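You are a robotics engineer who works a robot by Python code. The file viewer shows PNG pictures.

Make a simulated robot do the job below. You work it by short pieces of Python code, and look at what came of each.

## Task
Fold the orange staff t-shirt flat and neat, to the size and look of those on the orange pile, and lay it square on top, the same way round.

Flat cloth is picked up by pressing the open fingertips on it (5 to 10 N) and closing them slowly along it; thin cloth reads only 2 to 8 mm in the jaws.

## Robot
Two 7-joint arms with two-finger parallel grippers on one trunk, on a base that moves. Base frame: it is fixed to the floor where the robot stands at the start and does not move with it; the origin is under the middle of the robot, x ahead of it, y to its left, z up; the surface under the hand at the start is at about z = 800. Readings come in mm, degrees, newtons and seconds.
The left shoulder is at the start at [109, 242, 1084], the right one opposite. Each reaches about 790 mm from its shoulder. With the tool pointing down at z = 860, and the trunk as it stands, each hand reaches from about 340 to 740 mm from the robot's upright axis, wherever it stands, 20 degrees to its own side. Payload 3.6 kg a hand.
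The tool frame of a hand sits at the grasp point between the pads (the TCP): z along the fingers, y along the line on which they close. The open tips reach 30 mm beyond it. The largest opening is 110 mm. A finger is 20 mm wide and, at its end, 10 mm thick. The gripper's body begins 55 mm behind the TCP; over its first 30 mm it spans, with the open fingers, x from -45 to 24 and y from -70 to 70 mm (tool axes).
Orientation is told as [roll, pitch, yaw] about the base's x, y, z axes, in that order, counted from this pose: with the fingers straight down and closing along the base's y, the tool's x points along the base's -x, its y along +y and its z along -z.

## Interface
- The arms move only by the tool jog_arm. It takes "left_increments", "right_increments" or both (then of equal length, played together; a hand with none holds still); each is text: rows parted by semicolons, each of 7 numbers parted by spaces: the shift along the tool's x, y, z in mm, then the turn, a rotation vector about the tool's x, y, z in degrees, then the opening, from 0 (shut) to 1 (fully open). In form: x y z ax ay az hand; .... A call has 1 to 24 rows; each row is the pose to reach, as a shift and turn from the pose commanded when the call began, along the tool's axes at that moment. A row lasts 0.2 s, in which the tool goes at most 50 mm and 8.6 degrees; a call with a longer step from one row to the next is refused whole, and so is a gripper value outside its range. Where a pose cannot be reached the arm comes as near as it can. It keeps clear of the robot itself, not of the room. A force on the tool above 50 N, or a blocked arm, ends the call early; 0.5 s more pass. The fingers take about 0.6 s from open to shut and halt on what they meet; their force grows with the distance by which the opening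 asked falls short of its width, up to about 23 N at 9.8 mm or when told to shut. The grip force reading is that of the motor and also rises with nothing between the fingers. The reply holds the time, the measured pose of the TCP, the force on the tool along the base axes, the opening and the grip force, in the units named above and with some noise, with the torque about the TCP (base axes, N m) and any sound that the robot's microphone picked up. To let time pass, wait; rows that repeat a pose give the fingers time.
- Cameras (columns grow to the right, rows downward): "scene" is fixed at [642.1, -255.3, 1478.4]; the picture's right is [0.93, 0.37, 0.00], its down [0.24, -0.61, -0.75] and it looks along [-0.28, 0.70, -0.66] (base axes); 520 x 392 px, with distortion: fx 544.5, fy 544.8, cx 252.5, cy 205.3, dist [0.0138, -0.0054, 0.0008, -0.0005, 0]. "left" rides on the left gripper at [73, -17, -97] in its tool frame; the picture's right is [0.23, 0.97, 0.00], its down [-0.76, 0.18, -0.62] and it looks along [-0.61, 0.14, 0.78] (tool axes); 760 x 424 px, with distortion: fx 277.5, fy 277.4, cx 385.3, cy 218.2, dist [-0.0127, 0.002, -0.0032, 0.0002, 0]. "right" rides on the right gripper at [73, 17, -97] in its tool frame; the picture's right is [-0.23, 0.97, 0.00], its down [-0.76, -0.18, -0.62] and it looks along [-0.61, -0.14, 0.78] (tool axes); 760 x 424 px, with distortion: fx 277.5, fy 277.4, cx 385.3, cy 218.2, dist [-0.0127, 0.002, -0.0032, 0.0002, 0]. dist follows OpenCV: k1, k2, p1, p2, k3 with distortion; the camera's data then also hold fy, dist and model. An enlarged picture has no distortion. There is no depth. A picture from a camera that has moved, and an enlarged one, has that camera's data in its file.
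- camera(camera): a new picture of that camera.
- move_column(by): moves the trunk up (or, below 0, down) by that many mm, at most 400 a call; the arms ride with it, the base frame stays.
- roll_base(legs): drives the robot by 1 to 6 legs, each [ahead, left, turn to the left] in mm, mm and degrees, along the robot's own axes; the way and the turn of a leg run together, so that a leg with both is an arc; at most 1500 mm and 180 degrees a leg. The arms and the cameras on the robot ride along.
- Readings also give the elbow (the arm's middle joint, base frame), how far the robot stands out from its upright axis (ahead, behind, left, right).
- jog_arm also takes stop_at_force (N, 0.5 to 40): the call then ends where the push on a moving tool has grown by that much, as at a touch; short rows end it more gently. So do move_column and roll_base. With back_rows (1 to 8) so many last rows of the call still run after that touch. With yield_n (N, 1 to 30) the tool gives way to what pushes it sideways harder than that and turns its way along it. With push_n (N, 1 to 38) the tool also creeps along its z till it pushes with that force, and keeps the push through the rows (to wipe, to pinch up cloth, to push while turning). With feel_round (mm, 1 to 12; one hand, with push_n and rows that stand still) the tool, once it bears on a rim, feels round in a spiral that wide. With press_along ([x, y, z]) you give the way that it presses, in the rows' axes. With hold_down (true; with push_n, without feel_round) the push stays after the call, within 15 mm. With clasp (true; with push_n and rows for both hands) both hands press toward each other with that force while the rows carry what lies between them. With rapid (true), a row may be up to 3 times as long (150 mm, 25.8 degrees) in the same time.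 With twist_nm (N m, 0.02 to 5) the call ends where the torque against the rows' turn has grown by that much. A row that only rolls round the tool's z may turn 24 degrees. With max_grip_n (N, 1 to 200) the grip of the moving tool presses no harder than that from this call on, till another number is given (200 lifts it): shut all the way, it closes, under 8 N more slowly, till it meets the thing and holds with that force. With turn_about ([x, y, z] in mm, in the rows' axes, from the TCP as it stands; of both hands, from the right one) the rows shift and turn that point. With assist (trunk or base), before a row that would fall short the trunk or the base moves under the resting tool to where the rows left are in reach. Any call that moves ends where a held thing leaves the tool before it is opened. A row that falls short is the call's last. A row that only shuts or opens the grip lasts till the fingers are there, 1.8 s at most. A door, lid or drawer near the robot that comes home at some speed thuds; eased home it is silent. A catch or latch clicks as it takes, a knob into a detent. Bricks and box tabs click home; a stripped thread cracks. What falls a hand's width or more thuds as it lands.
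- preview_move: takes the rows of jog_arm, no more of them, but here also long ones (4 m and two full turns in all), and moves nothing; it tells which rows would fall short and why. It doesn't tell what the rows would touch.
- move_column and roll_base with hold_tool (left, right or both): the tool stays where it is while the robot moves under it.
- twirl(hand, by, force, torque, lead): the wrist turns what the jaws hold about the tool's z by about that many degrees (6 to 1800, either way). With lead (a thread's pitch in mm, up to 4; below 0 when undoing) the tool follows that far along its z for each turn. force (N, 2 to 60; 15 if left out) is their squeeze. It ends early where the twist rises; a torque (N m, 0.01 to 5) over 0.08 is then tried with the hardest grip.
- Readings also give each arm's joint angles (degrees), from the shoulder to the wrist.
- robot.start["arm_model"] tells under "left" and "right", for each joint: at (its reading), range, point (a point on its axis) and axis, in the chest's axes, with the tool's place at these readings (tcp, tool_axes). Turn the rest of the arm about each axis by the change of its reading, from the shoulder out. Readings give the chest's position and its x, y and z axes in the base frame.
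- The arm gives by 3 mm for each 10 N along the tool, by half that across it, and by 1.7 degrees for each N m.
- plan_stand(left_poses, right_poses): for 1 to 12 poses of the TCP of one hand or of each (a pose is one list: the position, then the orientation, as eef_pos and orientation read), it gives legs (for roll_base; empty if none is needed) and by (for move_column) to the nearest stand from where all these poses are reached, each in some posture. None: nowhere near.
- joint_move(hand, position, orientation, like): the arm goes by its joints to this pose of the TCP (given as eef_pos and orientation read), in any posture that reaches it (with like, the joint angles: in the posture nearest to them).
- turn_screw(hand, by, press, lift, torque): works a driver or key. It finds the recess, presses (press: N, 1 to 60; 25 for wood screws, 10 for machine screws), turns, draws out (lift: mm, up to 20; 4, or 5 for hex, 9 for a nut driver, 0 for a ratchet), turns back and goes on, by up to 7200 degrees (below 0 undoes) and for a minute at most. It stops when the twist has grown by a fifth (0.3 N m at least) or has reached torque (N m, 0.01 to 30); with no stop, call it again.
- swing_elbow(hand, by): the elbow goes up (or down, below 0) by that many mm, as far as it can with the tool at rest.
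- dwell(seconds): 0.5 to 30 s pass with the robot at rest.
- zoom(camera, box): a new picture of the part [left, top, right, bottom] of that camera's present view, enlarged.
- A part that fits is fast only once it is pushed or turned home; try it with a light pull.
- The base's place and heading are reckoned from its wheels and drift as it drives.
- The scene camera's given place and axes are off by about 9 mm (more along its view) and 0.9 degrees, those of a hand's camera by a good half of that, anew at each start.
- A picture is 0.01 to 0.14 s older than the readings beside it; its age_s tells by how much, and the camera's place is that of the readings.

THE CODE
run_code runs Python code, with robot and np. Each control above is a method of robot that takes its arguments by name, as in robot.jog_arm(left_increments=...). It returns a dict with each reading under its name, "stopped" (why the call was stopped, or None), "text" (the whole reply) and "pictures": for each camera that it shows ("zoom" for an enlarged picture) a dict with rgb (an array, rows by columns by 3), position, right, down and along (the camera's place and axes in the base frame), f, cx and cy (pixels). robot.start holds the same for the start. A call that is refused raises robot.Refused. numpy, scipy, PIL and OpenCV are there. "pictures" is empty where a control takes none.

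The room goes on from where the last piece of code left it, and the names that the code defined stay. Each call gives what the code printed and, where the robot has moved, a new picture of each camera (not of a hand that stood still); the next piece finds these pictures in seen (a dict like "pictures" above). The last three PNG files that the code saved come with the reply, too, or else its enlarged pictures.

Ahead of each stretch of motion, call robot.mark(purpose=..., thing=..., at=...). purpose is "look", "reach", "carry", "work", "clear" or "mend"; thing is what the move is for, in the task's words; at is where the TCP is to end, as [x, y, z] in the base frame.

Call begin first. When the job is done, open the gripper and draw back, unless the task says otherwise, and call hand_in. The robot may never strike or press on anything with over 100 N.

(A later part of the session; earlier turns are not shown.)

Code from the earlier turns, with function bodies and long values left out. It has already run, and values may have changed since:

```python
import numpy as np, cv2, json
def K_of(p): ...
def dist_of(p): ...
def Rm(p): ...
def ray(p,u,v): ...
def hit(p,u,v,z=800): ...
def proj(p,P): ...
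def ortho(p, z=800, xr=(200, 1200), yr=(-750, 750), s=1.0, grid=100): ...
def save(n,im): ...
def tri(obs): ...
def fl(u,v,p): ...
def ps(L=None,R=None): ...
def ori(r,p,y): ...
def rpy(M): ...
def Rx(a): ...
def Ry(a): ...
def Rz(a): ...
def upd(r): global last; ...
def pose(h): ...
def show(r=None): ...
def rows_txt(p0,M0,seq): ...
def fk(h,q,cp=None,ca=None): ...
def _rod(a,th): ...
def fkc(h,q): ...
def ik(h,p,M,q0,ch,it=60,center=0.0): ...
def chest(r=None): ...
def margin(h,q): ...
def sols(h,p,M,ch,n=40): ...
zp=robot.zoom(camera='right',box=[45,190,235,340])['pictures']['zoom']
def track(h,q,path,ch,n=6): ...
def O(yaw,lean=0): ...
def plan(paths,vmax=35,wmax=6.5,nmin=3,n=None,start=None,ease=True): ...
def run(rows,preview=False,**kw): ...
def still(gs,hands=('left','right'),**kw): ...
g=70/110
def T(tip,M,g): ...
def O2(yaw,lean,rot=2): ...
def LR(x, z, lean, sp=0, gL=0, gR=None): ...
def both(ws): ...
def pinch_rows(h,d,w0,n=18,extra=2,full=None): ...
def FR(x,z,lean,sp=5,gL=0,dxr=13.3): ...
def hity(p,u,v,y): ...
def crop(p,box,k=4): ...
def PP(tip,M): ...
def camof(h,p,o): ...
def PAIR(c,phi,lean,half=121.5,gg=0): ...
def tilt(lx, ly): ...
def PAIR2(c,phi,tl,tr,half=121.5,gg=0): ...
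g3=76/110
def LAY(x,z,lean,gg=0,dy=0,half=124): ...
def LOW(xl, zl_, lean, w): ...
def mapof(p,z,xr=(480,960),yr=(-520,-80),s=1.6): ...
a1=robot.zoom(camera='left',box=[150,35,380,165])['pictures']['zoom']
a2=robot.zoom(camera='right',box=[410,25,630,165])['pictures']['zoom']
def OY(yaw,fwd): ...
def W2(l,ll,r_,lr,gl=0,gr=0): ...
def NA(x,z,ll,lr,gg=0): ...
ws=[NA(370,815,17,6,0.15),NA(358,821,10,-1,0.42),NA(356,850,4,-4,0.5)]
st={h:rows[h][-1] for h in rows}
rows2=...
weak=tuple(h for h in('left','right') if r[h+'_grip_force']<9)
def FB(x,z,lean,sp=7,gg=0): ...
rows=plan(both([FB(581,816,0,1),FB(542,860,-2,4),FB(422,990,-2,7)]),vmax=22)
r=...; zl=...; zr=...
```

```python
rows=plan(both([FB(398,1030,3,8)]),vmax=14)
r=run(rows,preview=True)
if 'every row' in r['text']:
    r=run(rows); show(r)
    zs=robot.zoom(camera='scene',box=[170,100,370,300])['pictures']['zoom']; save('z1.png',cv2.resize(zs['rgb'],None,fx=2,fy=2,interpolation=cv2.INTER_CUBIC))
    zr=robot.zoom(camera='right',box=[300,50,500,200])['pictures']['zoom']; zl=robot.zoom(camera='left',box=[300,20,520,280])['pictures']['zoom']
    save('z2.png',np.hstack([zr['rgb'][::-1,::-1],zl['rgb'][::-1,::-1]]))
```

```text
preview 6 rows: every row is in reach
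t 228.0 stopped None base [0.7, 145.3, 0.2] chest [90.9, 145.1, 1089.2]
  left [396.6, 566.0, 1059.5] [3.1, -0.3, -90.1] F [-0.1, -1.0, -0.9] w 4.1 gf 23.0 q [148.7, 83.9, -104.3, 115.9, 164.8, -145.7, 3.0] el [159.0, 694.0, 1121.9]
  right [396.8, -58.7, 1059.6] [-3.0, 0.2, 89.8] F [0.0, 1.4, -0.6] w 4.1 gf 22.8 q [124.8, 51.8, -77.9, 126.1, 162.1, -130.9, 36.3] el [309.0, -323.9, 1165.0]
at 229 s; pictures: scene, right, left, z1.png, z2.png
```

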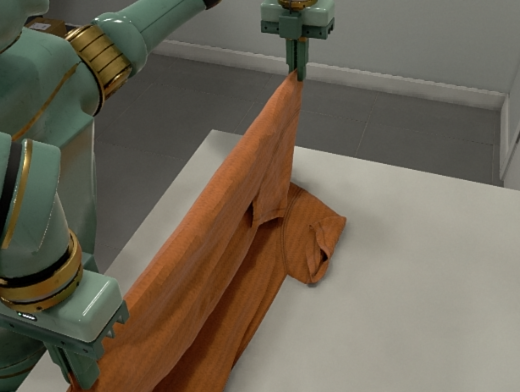

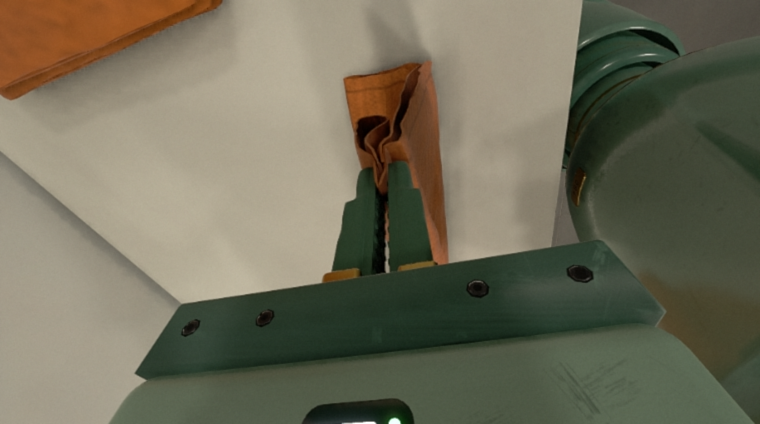

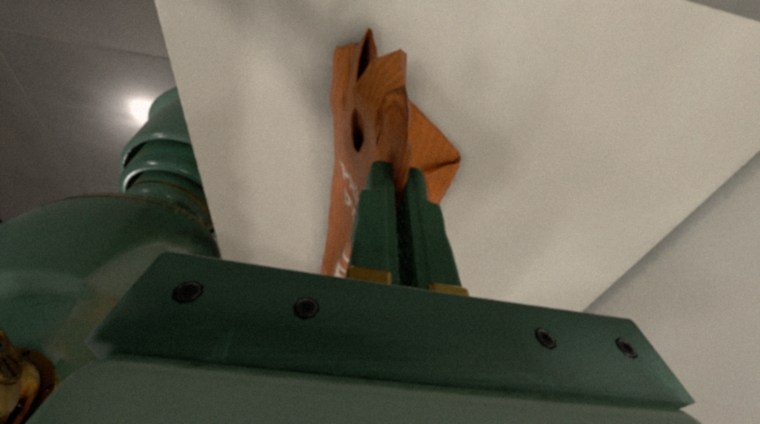

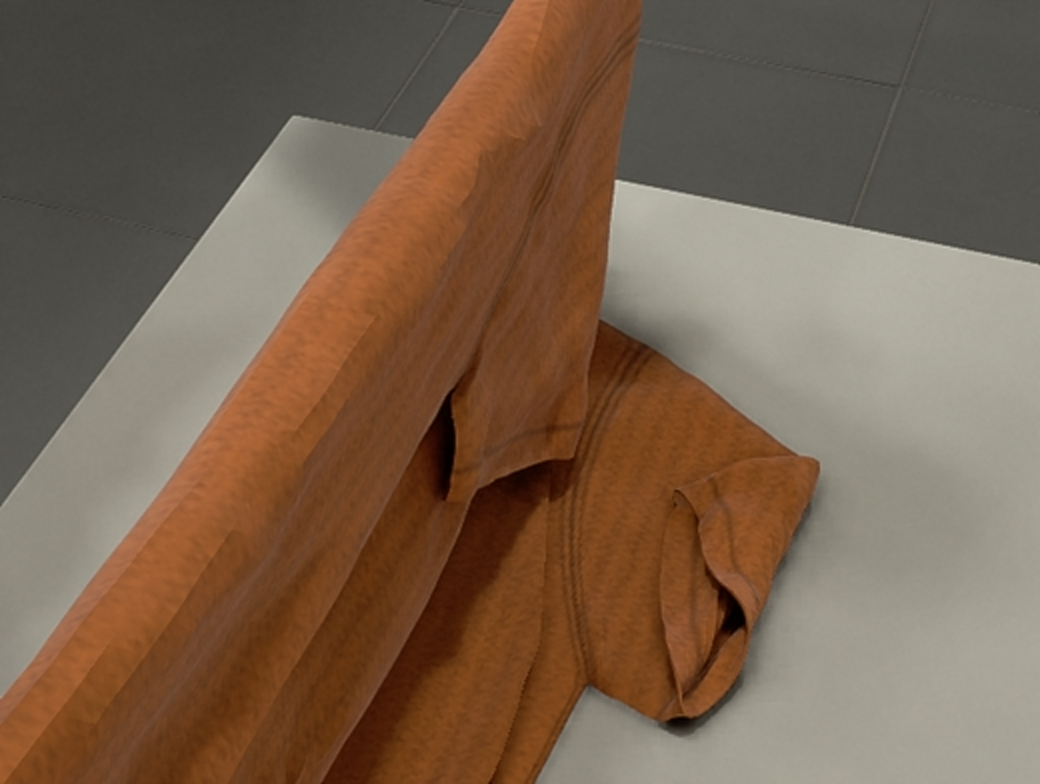

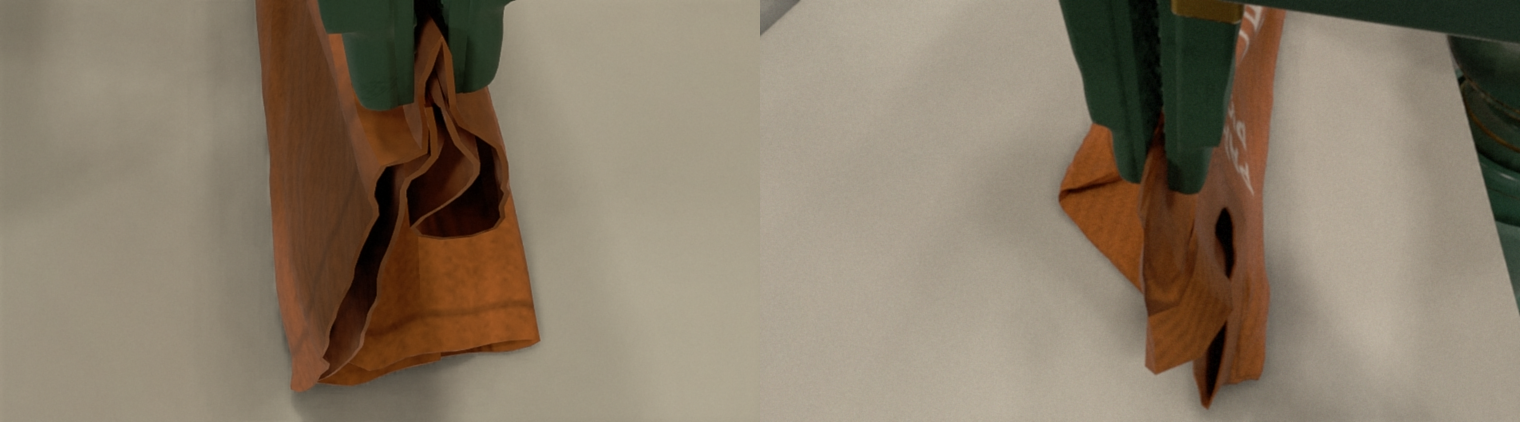

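```python
robot.mark(purpose='mend',thing='orange staff t-shirt',at=[595,565,840])
ws=[FB(420,1000,-2,8),FB(490,918,-12,8),FB(522,866,-20,8),FB(556,838,-19,8),FB(587,812,-15,7)]
rows=plan(both(ws),vmax=17)
r=run(rows,preview=True)
if 'every row' in r['text']:
    r=run(rows); show(r)
    zr=robot.zoom(camera='right',box=[300,60,580,220])['pictures']['zoom']; save('z3.png',zr['rgb'][::-1,::-1])
```

```text
preview 20 rows: every row is in reach
t 233.0 stopped None base [0.6, 145.3, 0.2] chest [91.0, 144.9, 1089.2]
  left [594.7, 564.9, 841.0] [-15.1, 0.1, -89.9] F [0.0, -0.2, -0.3] w 4.1 gf 23.0 q [106.5, 42.0, -109.4, 51.6, 141.2, -112.2, -45.5] el [360.0, 575.1, 1084.0]
  right [594.9, -58.8, 840.5] [15.1, 0.0, 90.3] F [-0.4, 1.2, 0.4] w 4.1 gf 23.1 q [90.1, 25.8, -74.5, 64.4, 132.0, -132.1, -4.0] el [395.9, -206.9, 1020.2]
at 234 s; pictures: scene, right, left, z3.png
```

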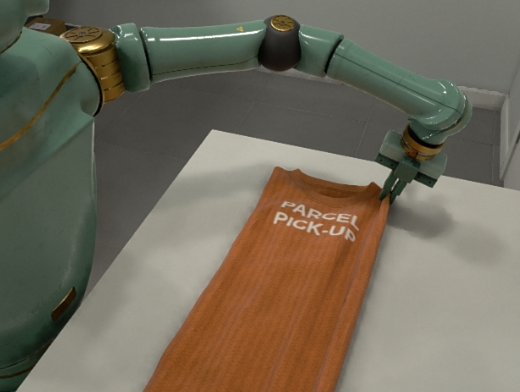

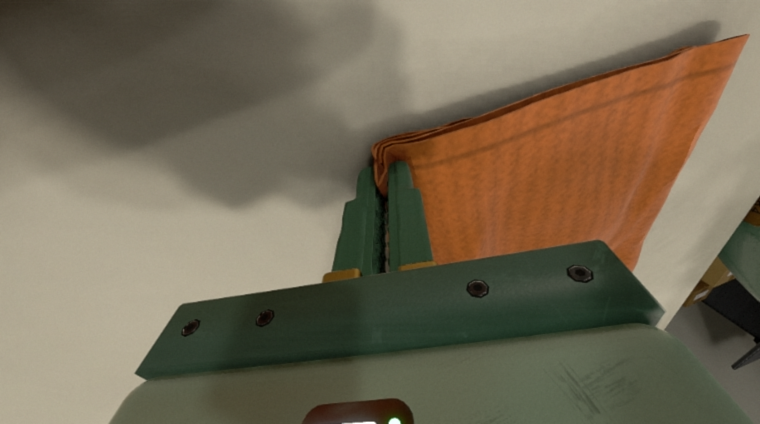

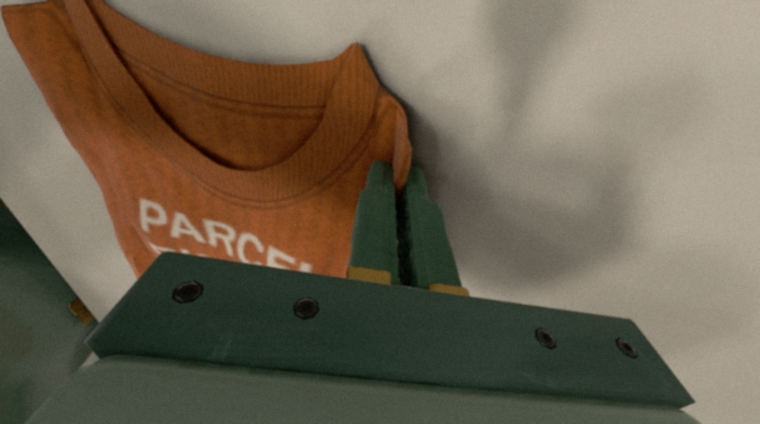

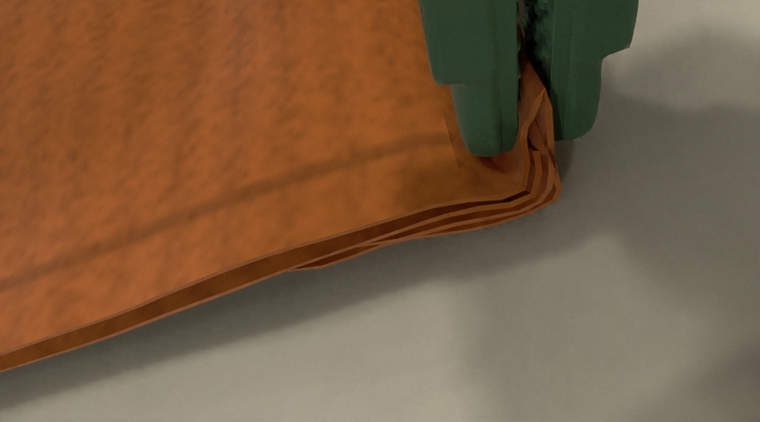

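```python
p=robot.camera(camera='scene')
print(p['text'][:1500])
```

```text
taken
at 237 s; pictures: none, as the robot has not moved
```

```python
robot.mark(purpose='clear',thing='orange staff t-shirt',at=[605,565,915])
rows=plan(both([FB(591,814,-12,7,0.15),FB(604,818,-6,7,0.42),FB(610,845,0,7,0.5),FB(600,890,0,7,0.6)]),vmax=14,wmax=4)
r=run(rows,preview=True)
if 'every row' in r['text']:
    r=run(rows); show(r)
    ps=robot.camera(camera='scene')['pictures']['scene']
    save('o.png',ortho(ps,z=808,xr=(250,800),yr=(-200,720),s=1.3,grid=50))
```

```text
preview 10 rows: every row is in reach
t 240.8 stopped None base [0.7, 145.3, 0.2] chest [91.4, 144.9, 1088.7]
  left [600.2, 565.3, 920.4] [0.1, 0.1, -90.0] F [-0.2, 0.3, -0.2] w 65.2 gf 0.0 q [117.8, 53.3, -107.2, 71.5, 132.3, -104.5, -40.4] el [315.0, 619.8, 1123.8]
  right [599.8, -58.3, 920.0] [0.1, 0.3, 89.8] F [-0.1, 0.0, 0.0] w 65.3 gf 0.1 q [95.4, 32.8, -70.6, 81.9, 127.0, -129.9, 3.8] el [385.0, -243.1, 1050.0]
at 241 s; pictures: scene, right, left, o.png
```

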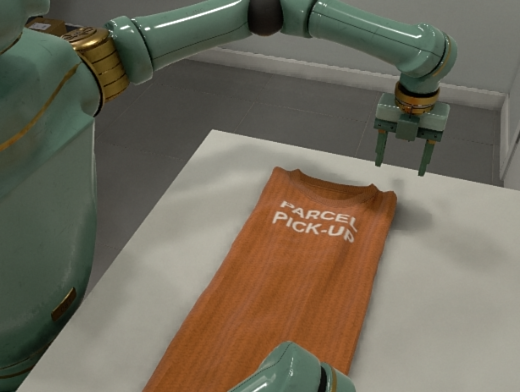

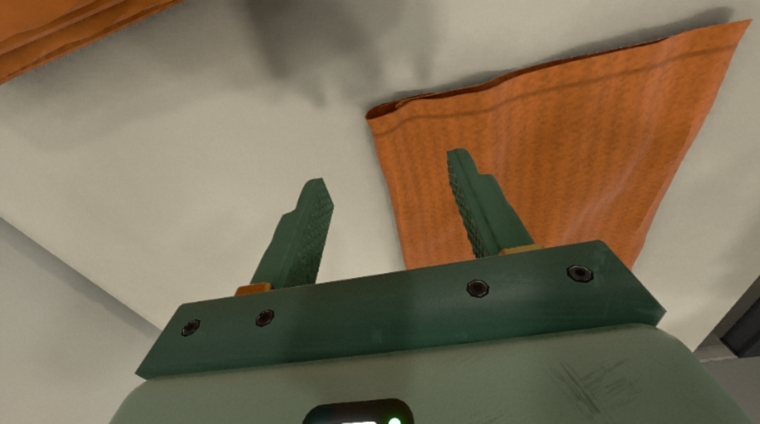

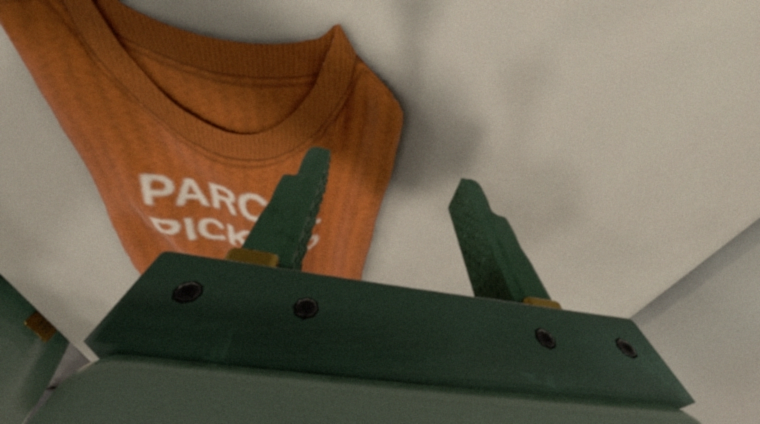

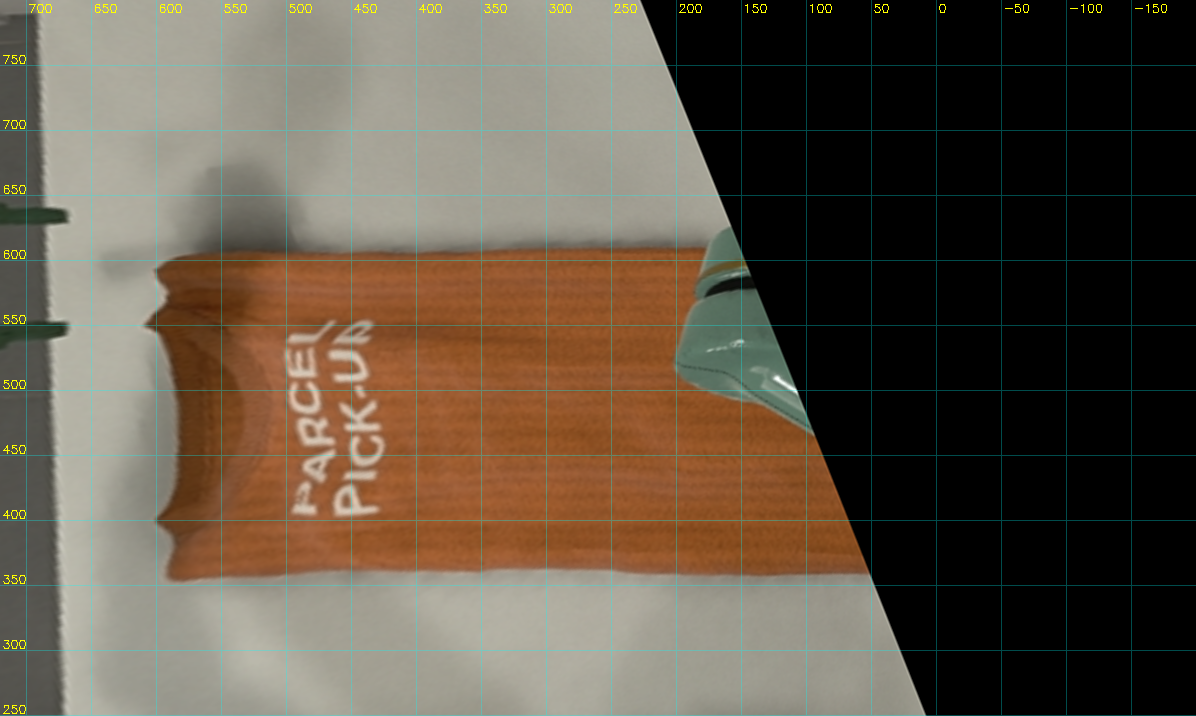

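```python
z1=robot.zoom(camera='scene',box=[230,140,420,290])['pictures']['zoom']
save('z1.png',z1['rgb'])
pl=robot.camera(camera='left')['pictures']['left']; pr=robot.camera(camera='right')['pictures']['right']
a=ortho(pl,z=812,xr=(300,700),yr=(380,700),s=1.8,grid=50); b=ortho(pr,z=806,xr=(300,700),yr=(-160,160),s=1.8,grid=50)
save('o.png',np.hstack([a,b]))
save('o2.png',ortho(z1,z=812,xr=(300,700),yr=(300,700),s=2,grid=50))
```

```text
at 241 s; pictures: z1.png, o.png, o2.png
```

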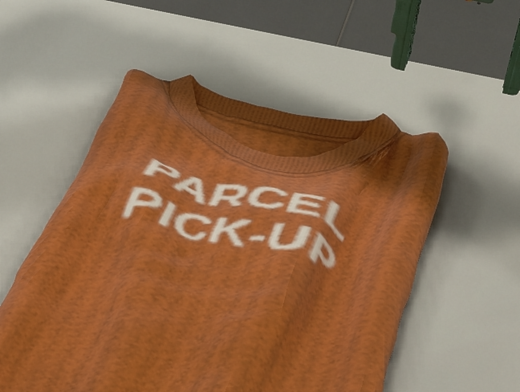

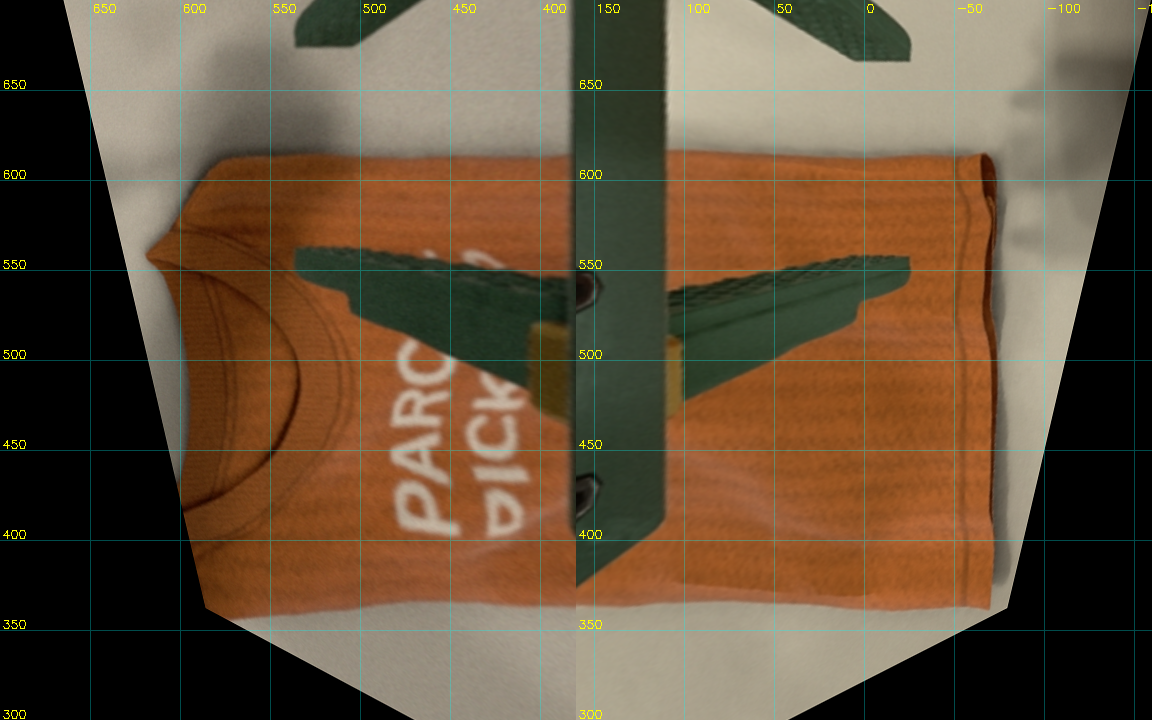

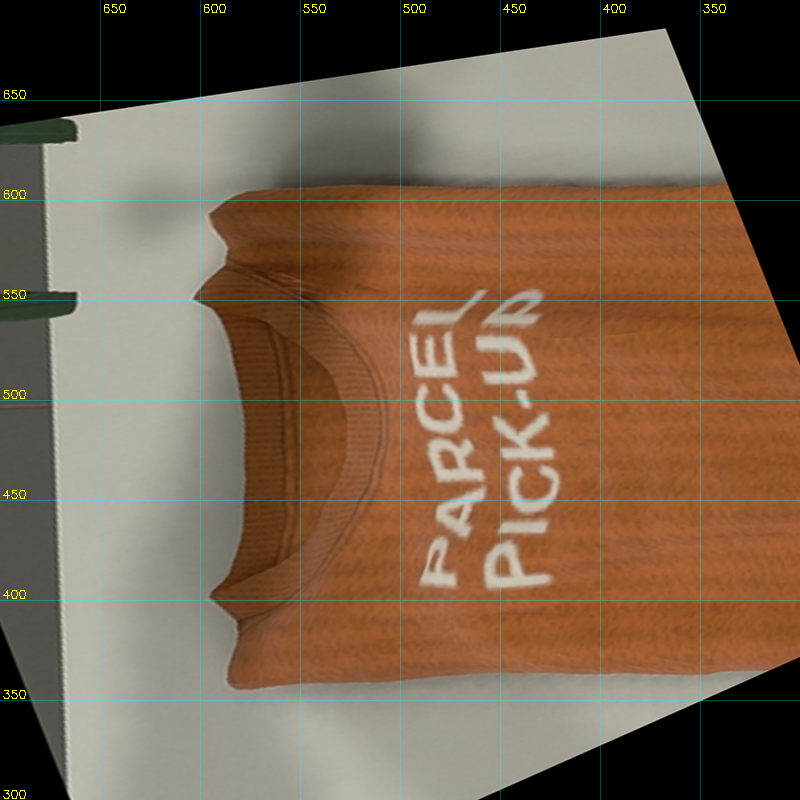

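```python
save('z1.png',zp['rgb']); save('z2.png',np.vstack([a1['rgb'],a2['rgb']]))
def P3(c,phi,lean=0,half=65,sl=8,sr=8,gg=0,ll=None,lr=None):
    R=Rz(phi); e=R@np.array([1.,0,0]); c=np.array(c,float)
    ll=lean if ll is None else ll; lr=lean if lr is None else lr
    # pair frame (phi=0): ridge along +x, 'forward' n = -y
    Ml=R@Rx(-ll)@Ry(sl)@ori(0,0,-180); Mr=R@Rx(-lr)@Ry(-sr)@ori(0,0,0)
    return T(c+half*e,Ml,gg),T(c-half*e,Mr,gg)
w=P3([488,268,816],0); print(w[0][1][:,2],w[1][1][:,2])
w=P3([488,268,816],90,lean=25); print(w[0][1][:,2],w[1][1][:,2],rpy(w[0][1]),rpy(w[1][1]))
for s_ in (0,4,8,12):
    ws=[P3([488,268,900],0,sl=s_,sr=s_,gg=g3),P3([488,268,816],0,sl=s_,sr=s_,gg=g3)]
    print('splay',s_); r=run(plan(both(ws)),preview=True)
```

```text
[-0.1  0.  -1. ] [ 0.1  0.  -1. ]
[ 0.4 -0.1 -0.9] [ 0.4  0.1 -0.9] [ 25.2  -7.2 -93.4] [-25.2  -7.2  93.4]
splay 0
preview 19 rows: every row is in reach
splay 4
preview 19 rows: every row is in reach
splay 8
preview 19 rows: every row is in reach
splay 12
preview 19 rows: every row is in reach
at 241 s; pictures: scene, z1.png, z2.png
```

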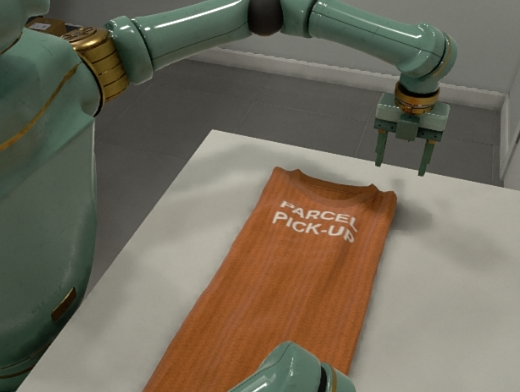

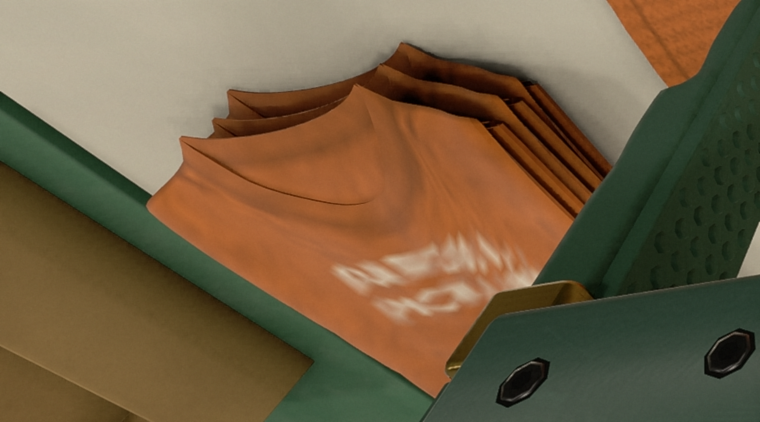

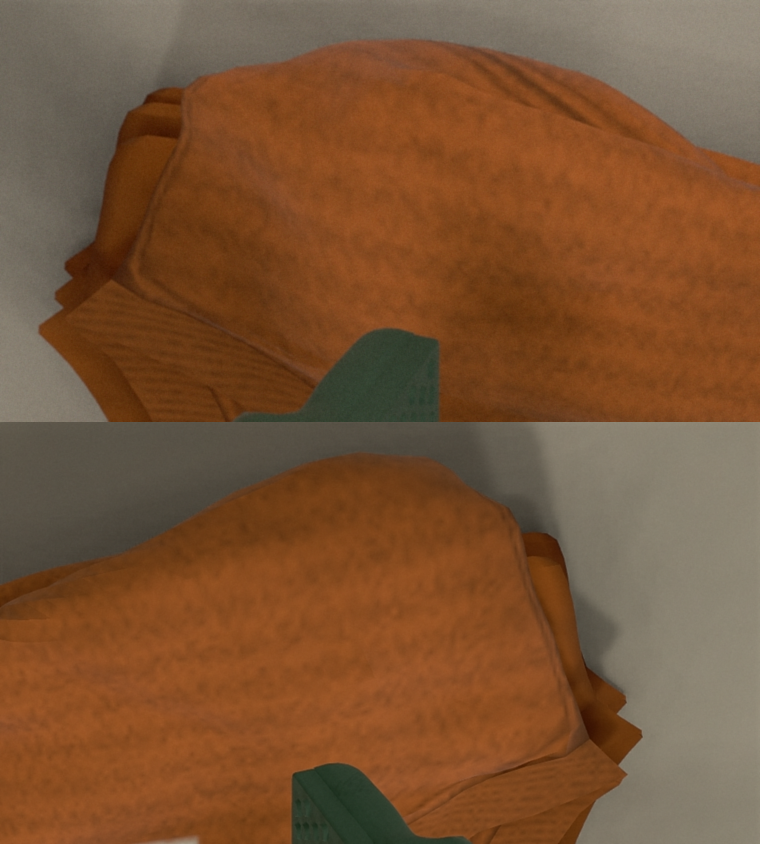

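```python
for hf in (20,40,50,60):
    ws=[P3([488,268,900],0,half=hf,sl=0,sr=0,gg=g3),P3([488,268,816],0,half=hf,sl=0,sr=0,gg=g3)]
    print('half',hf); r=run(plan(both(ws)),preview=True)
print(robot.start['arm_model']['left'])
```

```text
half 20
preview 19 rows: left hand would fall short: row 11, 12 (row 11: the arm would meet the other arm; short by 11.0 mm and 4.0 degrees; another posture of the arm reaches the last pose; with assist the robot looks for a place from which the rows are in reach)
right hand would fall short: row 12 (row 12: the arm would meet the other arm; short by 8.0 mm and 3.0 degrees; another posture of the arm reaches the last pose; with assist the robot looks for a place from which the rows are in reach)
half 40
preview 19 rows: left hand would fall short: row 13, 14 (row 13: the arm would meet the other arm; short by 10.0 mm and 6.0 degrees; another posture of the arm reaches the last pose; with assist the robot looks for a place from which the rows are in reach)
half 50
preview 19 rows: every row is in reach
half 60
preview 19 rows: every row is in reach
{'at': [15.49, 131.9, 7.67, 109.67, 163.66, -100.5, 50.98], 'range': [[-66.0, 170.0], [-23.0, 147.0], [-147.0, 147.0], [2.0, 144.0], [-164.0, 164.0], [-164.0, 164.0], [-172.0, 172.0]], 'point': [[19.3, 173.5, 0.2], [19.3, 241.5, 0.2], [2.6, 311.2, 60.4], [-9.4, 471.1, 211.5], [80.9, 459.9, 244.1], [263.9, 394.4, 268.2], [277.5, 394.1, 214.9]], 'axis': [[0.0, -1.0, -0.0002], [0.9635, 0.0, 0.2676], [0.1787, -0.7442, -0.6436], [0.326, 0.662, -0.6749], [-0.9343, 0.3345, -0.1233], [-0.7733, -0.5462, 0.3219], [-0.2473, 0.0055, 0.9689]], 'slides': [False, False, False, False, False, False, False], 'tcp': [310.9, 393.3, 84.1], 'tool_axes': [[-0.9689, -0.0057, -0.2473], [-0.0041, 1.0, -0.0067], [0.2473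, -0.0055, -0.9689]]}
at 241 s; pictures: scene
```

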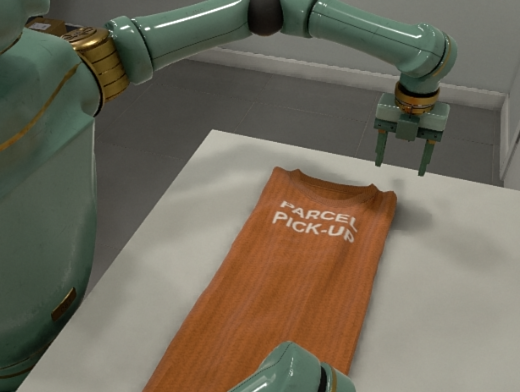

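```python
def prev(ws):
    pa=both(ws)
    r=robot.preview_move(**{h+'_increments':rows_txt(*pose(h),pa[h]) for h in pa}); return r['text'][:500]
cx,cy=488,266
def dense(ws,n=24):
    rows=plan(both(ws),n=n,ease=False); return list(zip(rows['left'],rows['right']))
pre=[P3([cx,cy,900],0,sl=3,sr=3,gg=g3),P3([cx,cy,816],0,sl=0,sr=0,gg=g3)]
for name,lift in {
 'vertical':[P3([cx,cy,980],0,sl=0,sr=0),P3([cx,cy,1150],0,sl=0,sr=0)],
 'leanY10':[P3([cx,cy,980],0,sl=0,sr=0),P3([cx,cy,1150],0,lean=-12,sl=0,sr=0)],
 'old':[P3([cx,cy,980],0,sl=0,sr=0),PAIR2([cx,cy,1150],0,(11,0),(11,14),half=65)],
 'old2':[P3([cx,cy,980],0,sl=0,sr=0),PAIR2([cx,cy,1150],0,(5,0),(8,14),half=65)],
 }.items():
    ws=dense(pre,8)+[lift[0]]+[tuple(x) for x in zip(*[plan(both(lift[1:]),n=5,ease=False,start={'left':lift[0][0],'right':lift[0][1]})[h] for h in ('left','right')])]
    print(name,prev(ws))
```

```text
vertical left hand would fall short: row 13, 14 (row 13: joint 5 at its end (1 is at the shoulder); short by 14.0 mm and 0.0 degrees; another posture of the arm reaches the last pose; with assist the robot looks for a place from which the rows are in reach)
right hand would fall short: row 13, 14 (row 13: joint 5 at its end (1 is at the shoulder); short by 9.0 mm and 0.0 degrees; another posture of the arm reaches the last pose; with assist the robot looks for a place from which the rows are in reach)
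leanY10 left hand would fall short: row 13, 14 (row 13: joint 5 at its end (1 is at the shoulder); short by 29.0 mm and 2.0 degrees; another posture of the arm reaches the last pose; with assist the robot looks for a place from which the rows are in reach)
old every row is in reach
old2 left hand would fall short: row 14 (row 14: joint 5 at its end (1 is at the shoulder); short by 12.0 mm and 0.0 degrees; another posture of the arm reaches the last pose; with assist the robot looks for a place from which the rows are in reach)
at 241 s; pictures: scene
```

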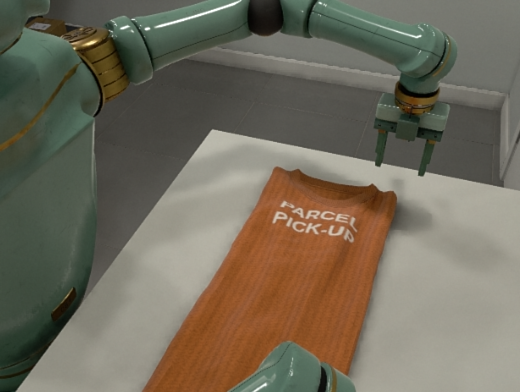

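```python
H=65
liftws=[PAIR2([cx,cy,930],0,(0,0),(0,0),half=H),PAIR2([cx,cy,1050],0,(5,0),(5,6),half=H),PAIR2([cx+5,cy,1150],0,(12,0),(11,13),half=H)]
turnws=[PAIR2([515,245,1175],25,(17,0),(16,14),half=H),PAIR2([512,200,1198],60,(22,0),(23,8),half=H),PAIR2([500,145,1220],90,(25,0),(25,0),half=H)]
def sub(a,b,n):
    rows=plan(both([b]),n=n,ease=False,start={'left':a[0],'right':a[1]}); return list(zip(rows['left'],rows['right']))
ws=dense(pre,7)+liftws+sub(liftws[-1],turnws[0],3)+sub(turnws[0],turnws[1],4)+sub(turnws[1],turnws[2],4)
print(len(ws),prev(ws))
# laying path, expressed relative to the present base (shifted by +443 in y, -18 in x)
def LAYs(x,z,lean): return LAY(x-18,z,lean,dy=443,half=H)
ws=dense(pre,5)+liftws+turnws+[LAYs(*a) for a in [(530,1192,25),(580,1150,25),(652,1095,25),(715,1055,27),(785,990,33),(820,935,42),(843,893,49)]]
print(len(ws),prev(ws))
```

```text
21 every row is in reach
18 every row is in reach
at 241 s; pictures: scene
```

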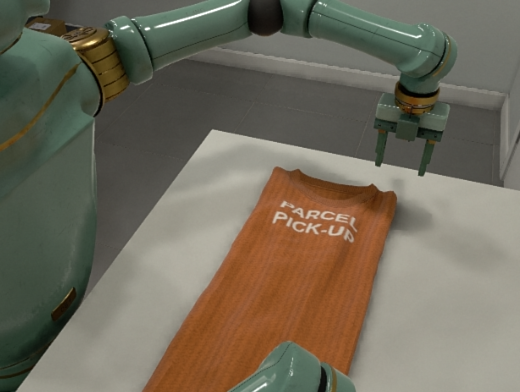

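```python
robot.mark(purpose='reach',thing='orange staff t-shirt',at=[553,266,846])
a=(T([585,420,900],O2(-135,0,0),0.66),T([490,110,900],O2(45,0,0),0.66))
ws=[a,PAIR2([cx,cy,868],0,(0,0),(0,0),half=H,gg=g3),PAIR2([cx,cy,840],0,(0,0),(0,0),half=H,gg=g3)]
rows=plan(both(ws),vmax=35,wmax=7)
r=run(rows,preview=True)
if 'every row' in r['text']:
    r=run(rows); show(r)
    pl=robot.camera(camera='left')['pictures']['left']; pr=robot.camera(camera='right')['pictures']['right']; ps=robot.camera(camera='scene')['pictures']['scene']
    save('o.png',np.hstack([ortho(pl,z=808,xr=(300,700),yr=(100,430),s=1.6,grid=50),ortho(pr,z=808,xr=(300,700),yr=(100,430),s=1.6,grid=50)]))
```

```text
preview 16 rows: every row is in reach
t 244.5 stopped None base [0.7, 145.3, 0.2] chest [91.5, 145.0, 1088.4]
  left [552.2, 266.0, 870.0] [0.0, -0.1, 179.9] F [0.0, 0.1, 0.3] w 74.2 gf 0.1 q [105.1, 28.5, -95.1, 92.1, 122.6, -102.9, -84.4] el [398.0, 510.0, 1084.9]
  right [422.5, 265.5, 870.3] [0.0, -0.1, 0.3] F [-0.3, 0.2, 0.1] w 74.3 gf 0.0 q [110.9, -9.1, -100.5, 86.2, 125.5, -94.6, 122.2] el [412.0, -19.0, 1112.0]
at 244 s; pictures: scene, right, left, o.png
```

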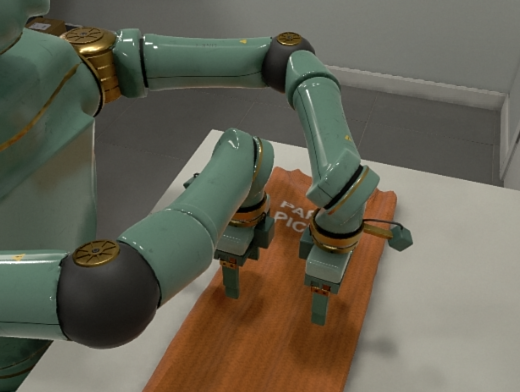

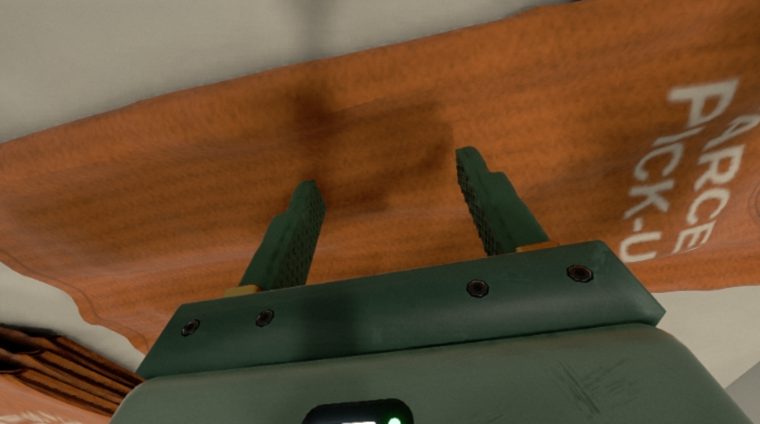

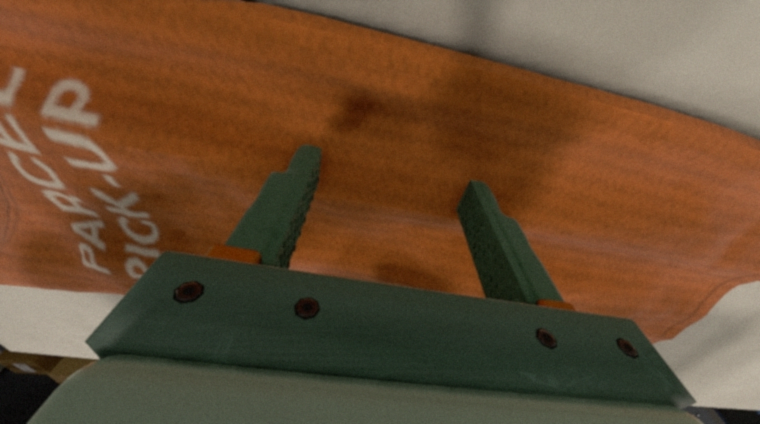

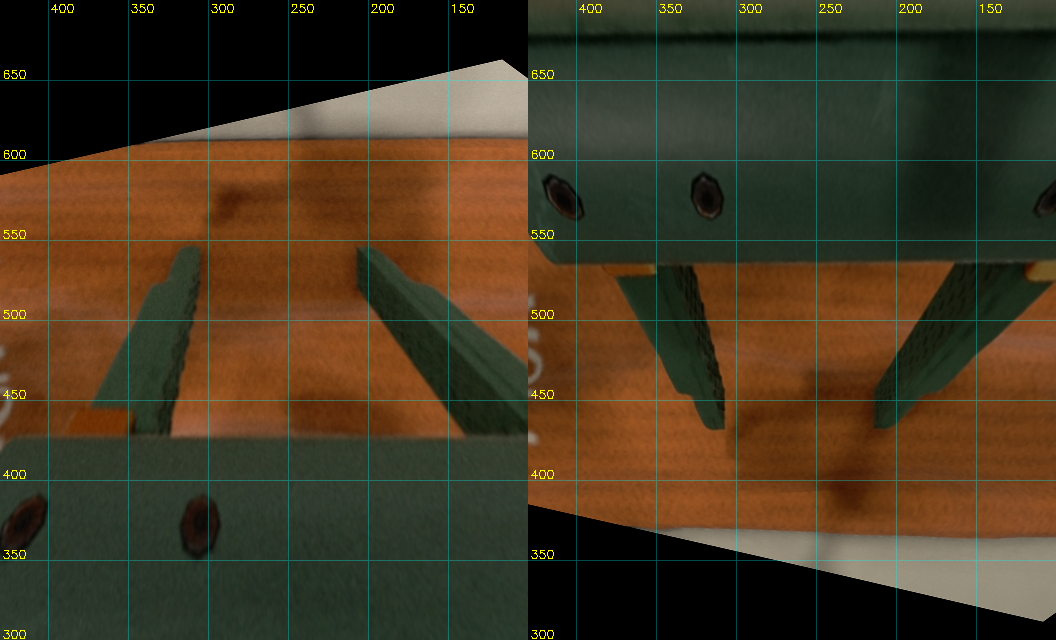

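```python
cx=490
robot.mark(purpose='reach',thing='orange staff t-shirt',at=[555,266,832])
r=run(plan(both([PAIR2([cx,cy,815],0,(0,0),(0,0),half=H,gg=g3)]),vmax=12)); show(r)
r=still([g3]*6,push_n=8); show(r)
```

```text
t 245.9 stopped None base [0.7, 145.3, 0.2] chest [91.5, 145.0, 1088.4]
  left [555.7, 266.0, 845.3] [0.1, -0.1, 179.9] F [0.0, 0.2, -0.2] w 74.2 gf 0.1 q [101.9, 28.0, -95.1, 90.6, 119.0, -100.9, -86.0] el [399.0, 507.1, 1068.0]
  right [425.5, 266.8, 845.8] [-0.1, -0.1, -0.2] F [-0.2, 0.2, 0.0] w 74.3 gf 0.1 q [107.9, -9.7, -102.2, 84.7, 122.3, -92.8, 121.4] el [412.9, -15.8, 1096.1]
t 247.7 stopped None base [0.7, 145.3, 0.2] chest [90.6, 144.8, 1088.7]
  left [555.0, 265.4, 832.5] [0.2, 0.1, 179.9] F [0.3, 1.9, 8.3] w 76.3 gf 0.2 q [100.1, 27.9, -95.0, 90.2, 116.8, -99.5, -86.7] el [399.0, 506.9, 1060.0]
  right [425.3, 266.2, 833.5] [0.3, -0.1, -0.2] F [-0.6, -0.5, 7.2] w 74.3 gf 0.3 q [106.3, -9.6, -103.0, 84.4, 120.2, -91.4, 120.8] el [413.1, -17.1, 1087.2]
at 248 s; pictures: scene, right, left
```

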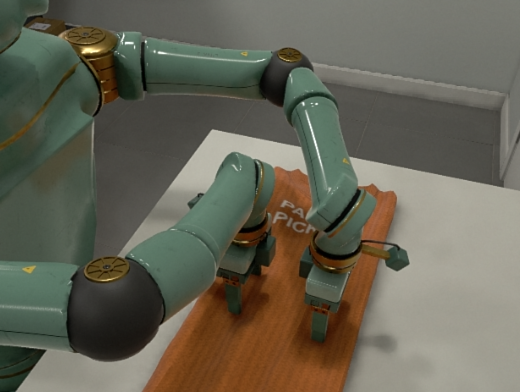

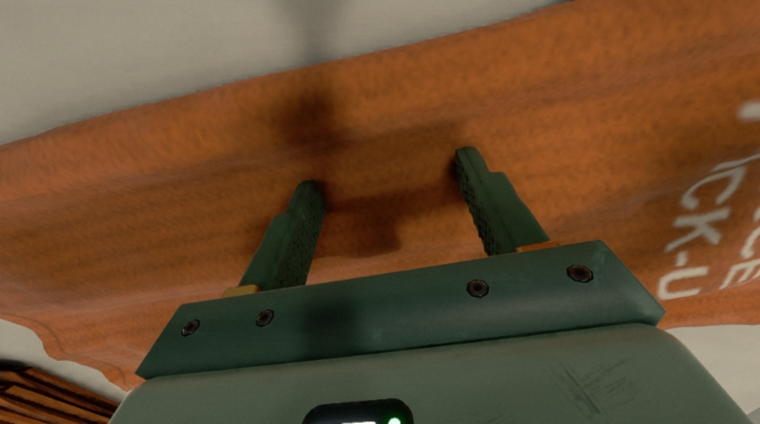

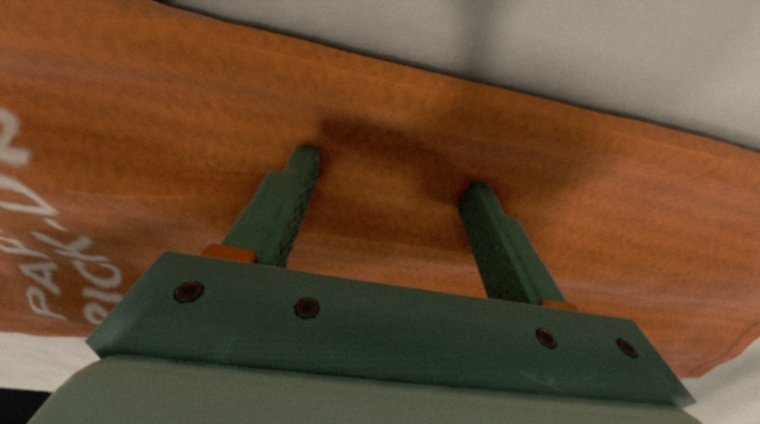

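```python
robot.mark(purpose='work',thing='orange staff t-shirt',at=[555,266,832])
r=still(list(np.linspace(g3,0,11)[1:])+[0,0],push_n=8,max_grip_n=22); show(r)
z1=robot.zoom(camera='scene',box=[160,220,420,392])['pictures']['zoom']; save('z1.png',z1['rgb'])
```

```text
t 250.5 stopped None base [0.6, 145.3, 0.2] chest [90.5, 144.9, 1088.7]
  left [554.9, 265.4, 833.0] [0.0, 0.4, -180.0] F [-0.7, 1.0, 7.7] w 7.9 gf 15.5 q [100.2, 27.8, -95.1, 90.4, 116.5, -99.6, -86.3] el [399.0, 506.9, 1060.0]
  right [424.5, 267.0, 833.9] [0.3, -0.2, -0.2] F [-0.8, 0.9, 7.8] w 8.5 gf 20.9 q [106.5, -9.7, -103.1, 84.5, 120.3, -91.4, 121.0] el [412.9, -16.0, 1088.0]
at 251 s; pictures: scene, right, left, z1.png
```

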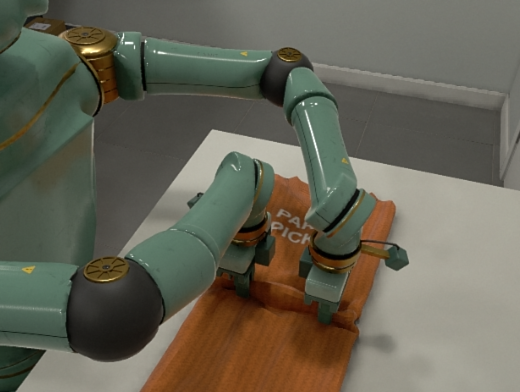

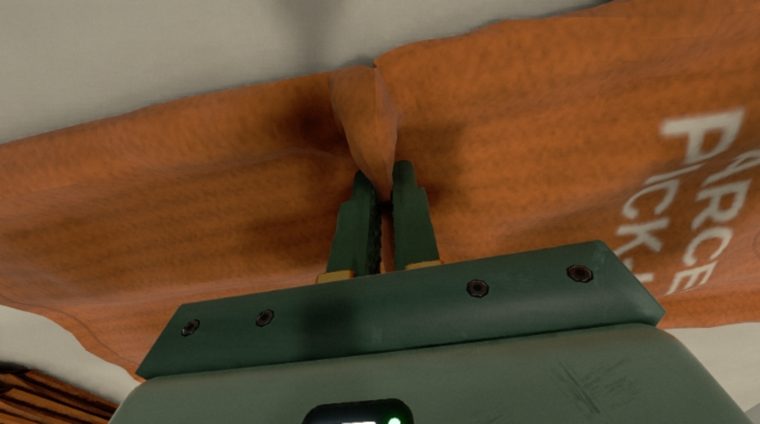

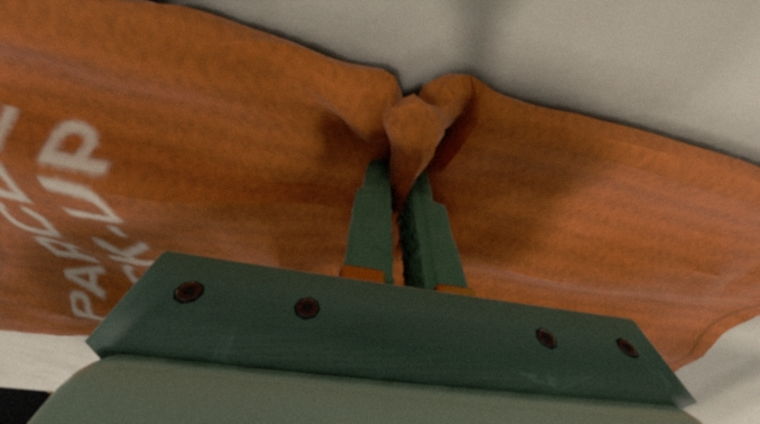

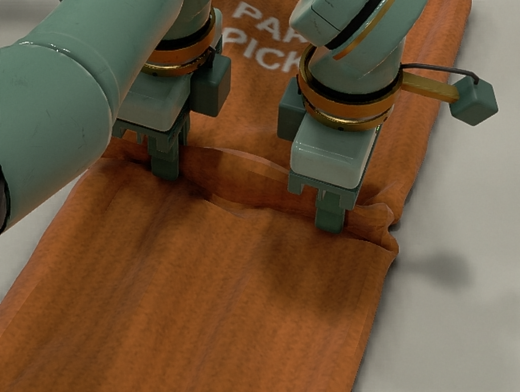

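```python
robot.mark(purpose='work',thing='orange staff t-shirt',at=[555,266,1180])
liftws=[PAIR2([cx,cy,930],0,(0,0),(0,0),half=H),PAIR2([cx,cy,1050],0,(5,0),(5,6),half=H),PAIR2([cx+3,cy,1150],0,(12,0),(11,13),half=H)]
rows=plan(both(liftws),vmax=20,wmax=4)
r=run(rows,preview=True)
if 'every row' in r['text']:
    r=run(rows); show(r)
    z1=robot.zoom(camera='scene',box=[100,100,460,372])['pictures']['zoom']; save('z1.png',z1['rgb'])
```

```text
preview 20 rows: every row is in reach
t 255.1 stopped None base [0.7, 145.3, 0.2] chest [91.1, 145.2, 1089.9]
  left [554.0, 266.8, 1175.2] [-0.1, 11.5, -179.9] F [-0.7, -0.1, -0.5] w 7.7 gf 14.4 q [139.2, 23.1, -90.9, 77.2, 155.6, -128.8, -77.6] el [355.0, 482.0, 1255.1]
  right [423.7, 259.0, 1175.1] [13.1, -10.9, -1.1] F [0.0, 0.3, -0.9] w 8.1 gf 20.8 q [141.5, -1.5, -80.8, 79.5, 150.2, -108.5, 121.8] el [355.0, -60.0, 1277.1]
at 256 s; pictures: scene, right, left, z1.png
```

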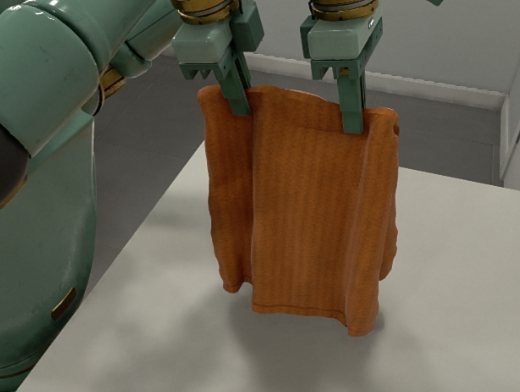

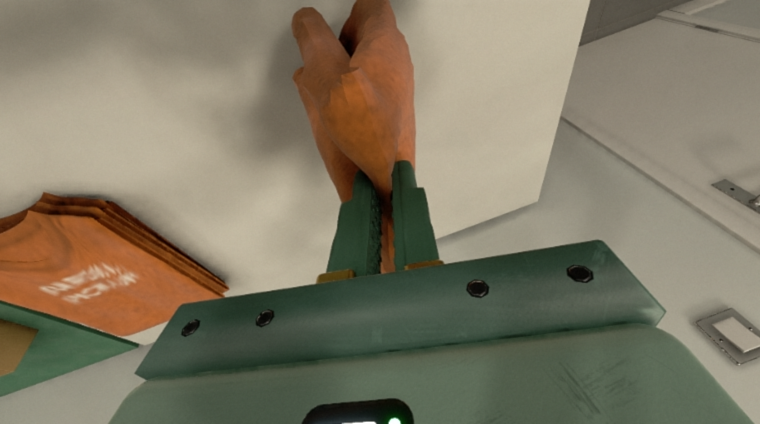

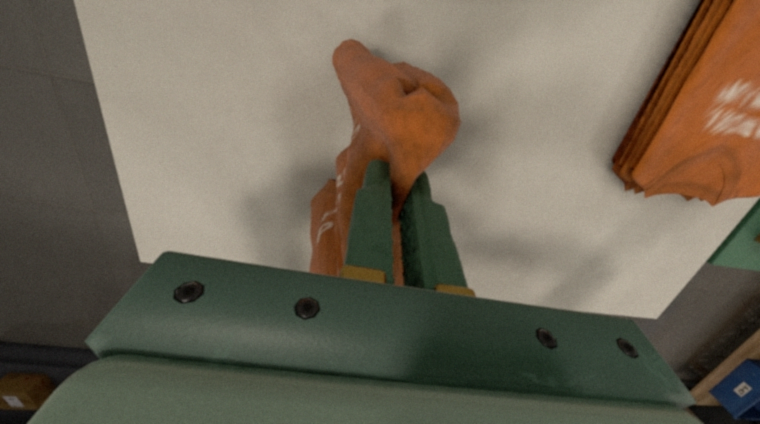

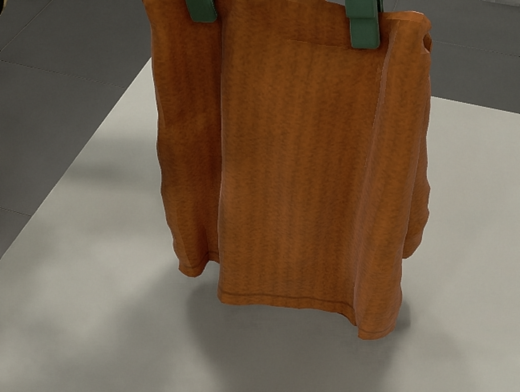

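```python
show()
ps=robot.camera(camera='scene')['pictures']['scene']
def vert(p,y,xr=(300,700),zr=(760,1220),s=1.8):
    xs=np.arange(xr[0],xr[1],1/s); zs=np.arange(zr[1],zr[0],-1/s); Z,X=np.meshgrid(zs,xs,indexing='ij')
    u,v=proj(p,np.stack([X,np.full_like(X,y),Z],-1))
    im=cv2.remap(np.ascontiguousarray(p['rgb']),u.astype('f4'),v.astype('f4'),cv2.INTER_CUBIC); ov=im.copy()
    for x in range(xr[0],xr[1],50):
        c=int((x-xr[0])*s); cv2.line(ov,(c,0),(c,im.shape[0]),(0,255,255),1); cv2.putText(ov,str(x),(c+2,12),0,0.4,(255,255,0),1); cv2.putText(im,str(x),(c+2,12),0,0.4,(255,255,0),1)
    for z in range(800,zr[1],50):
        r_=int((zr[1]-z)*s); cv2.line(ov,(0,r_),(im.shape[1],r_),(0,255,255),1); cv2.putText(ov,str(z),(2,r_-2),0,0.4,(255,255,0),1); cv2.putText(im,str(z),(2,r_-2),0,0.4,(255,255,0),1)
    return cv2.addWeighted(im,0.7,ov,0.3,0)
save('o.png',vert(ps,255))
zl=robot.zoom(camera='left',box=[250,0,530,230])['pictures']['zoom']; zr=robot.zoom(camera='right',box=[240,0,500,210])['pictures']['zoom']
save('z1.png',zl['rgb']); save('z2.png',zr['rgb'])
```

```text
t 255.1 stopped None base [0.7, 145.3, 0.2] chest [91.1, 145.2, 1089.9]
  left [554.0, 266.8, 1175.2] [-0.1, 11.5, -179.9] F [-0.7, -0.1, -0.5] w 7.7 gf 14.4 q [139.2, 23.1, -90.9, 77.2, 155.6, -128.8, -77.6] el [355.0, 482.0, 1255.1]
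  right [423.7, 259.0, 1175.1] [13.1, -10.9, -1.1] F [0.0, 0.3, -0.9] w 8.1 gf 20.8 q [141.5, -1.5, -80.8, 79.5, 150.2, -108.5, 121.8] el [355.0, -60.0, 1277.1]
at 257 s; pictures: o.png, z1.png, z2.png
```

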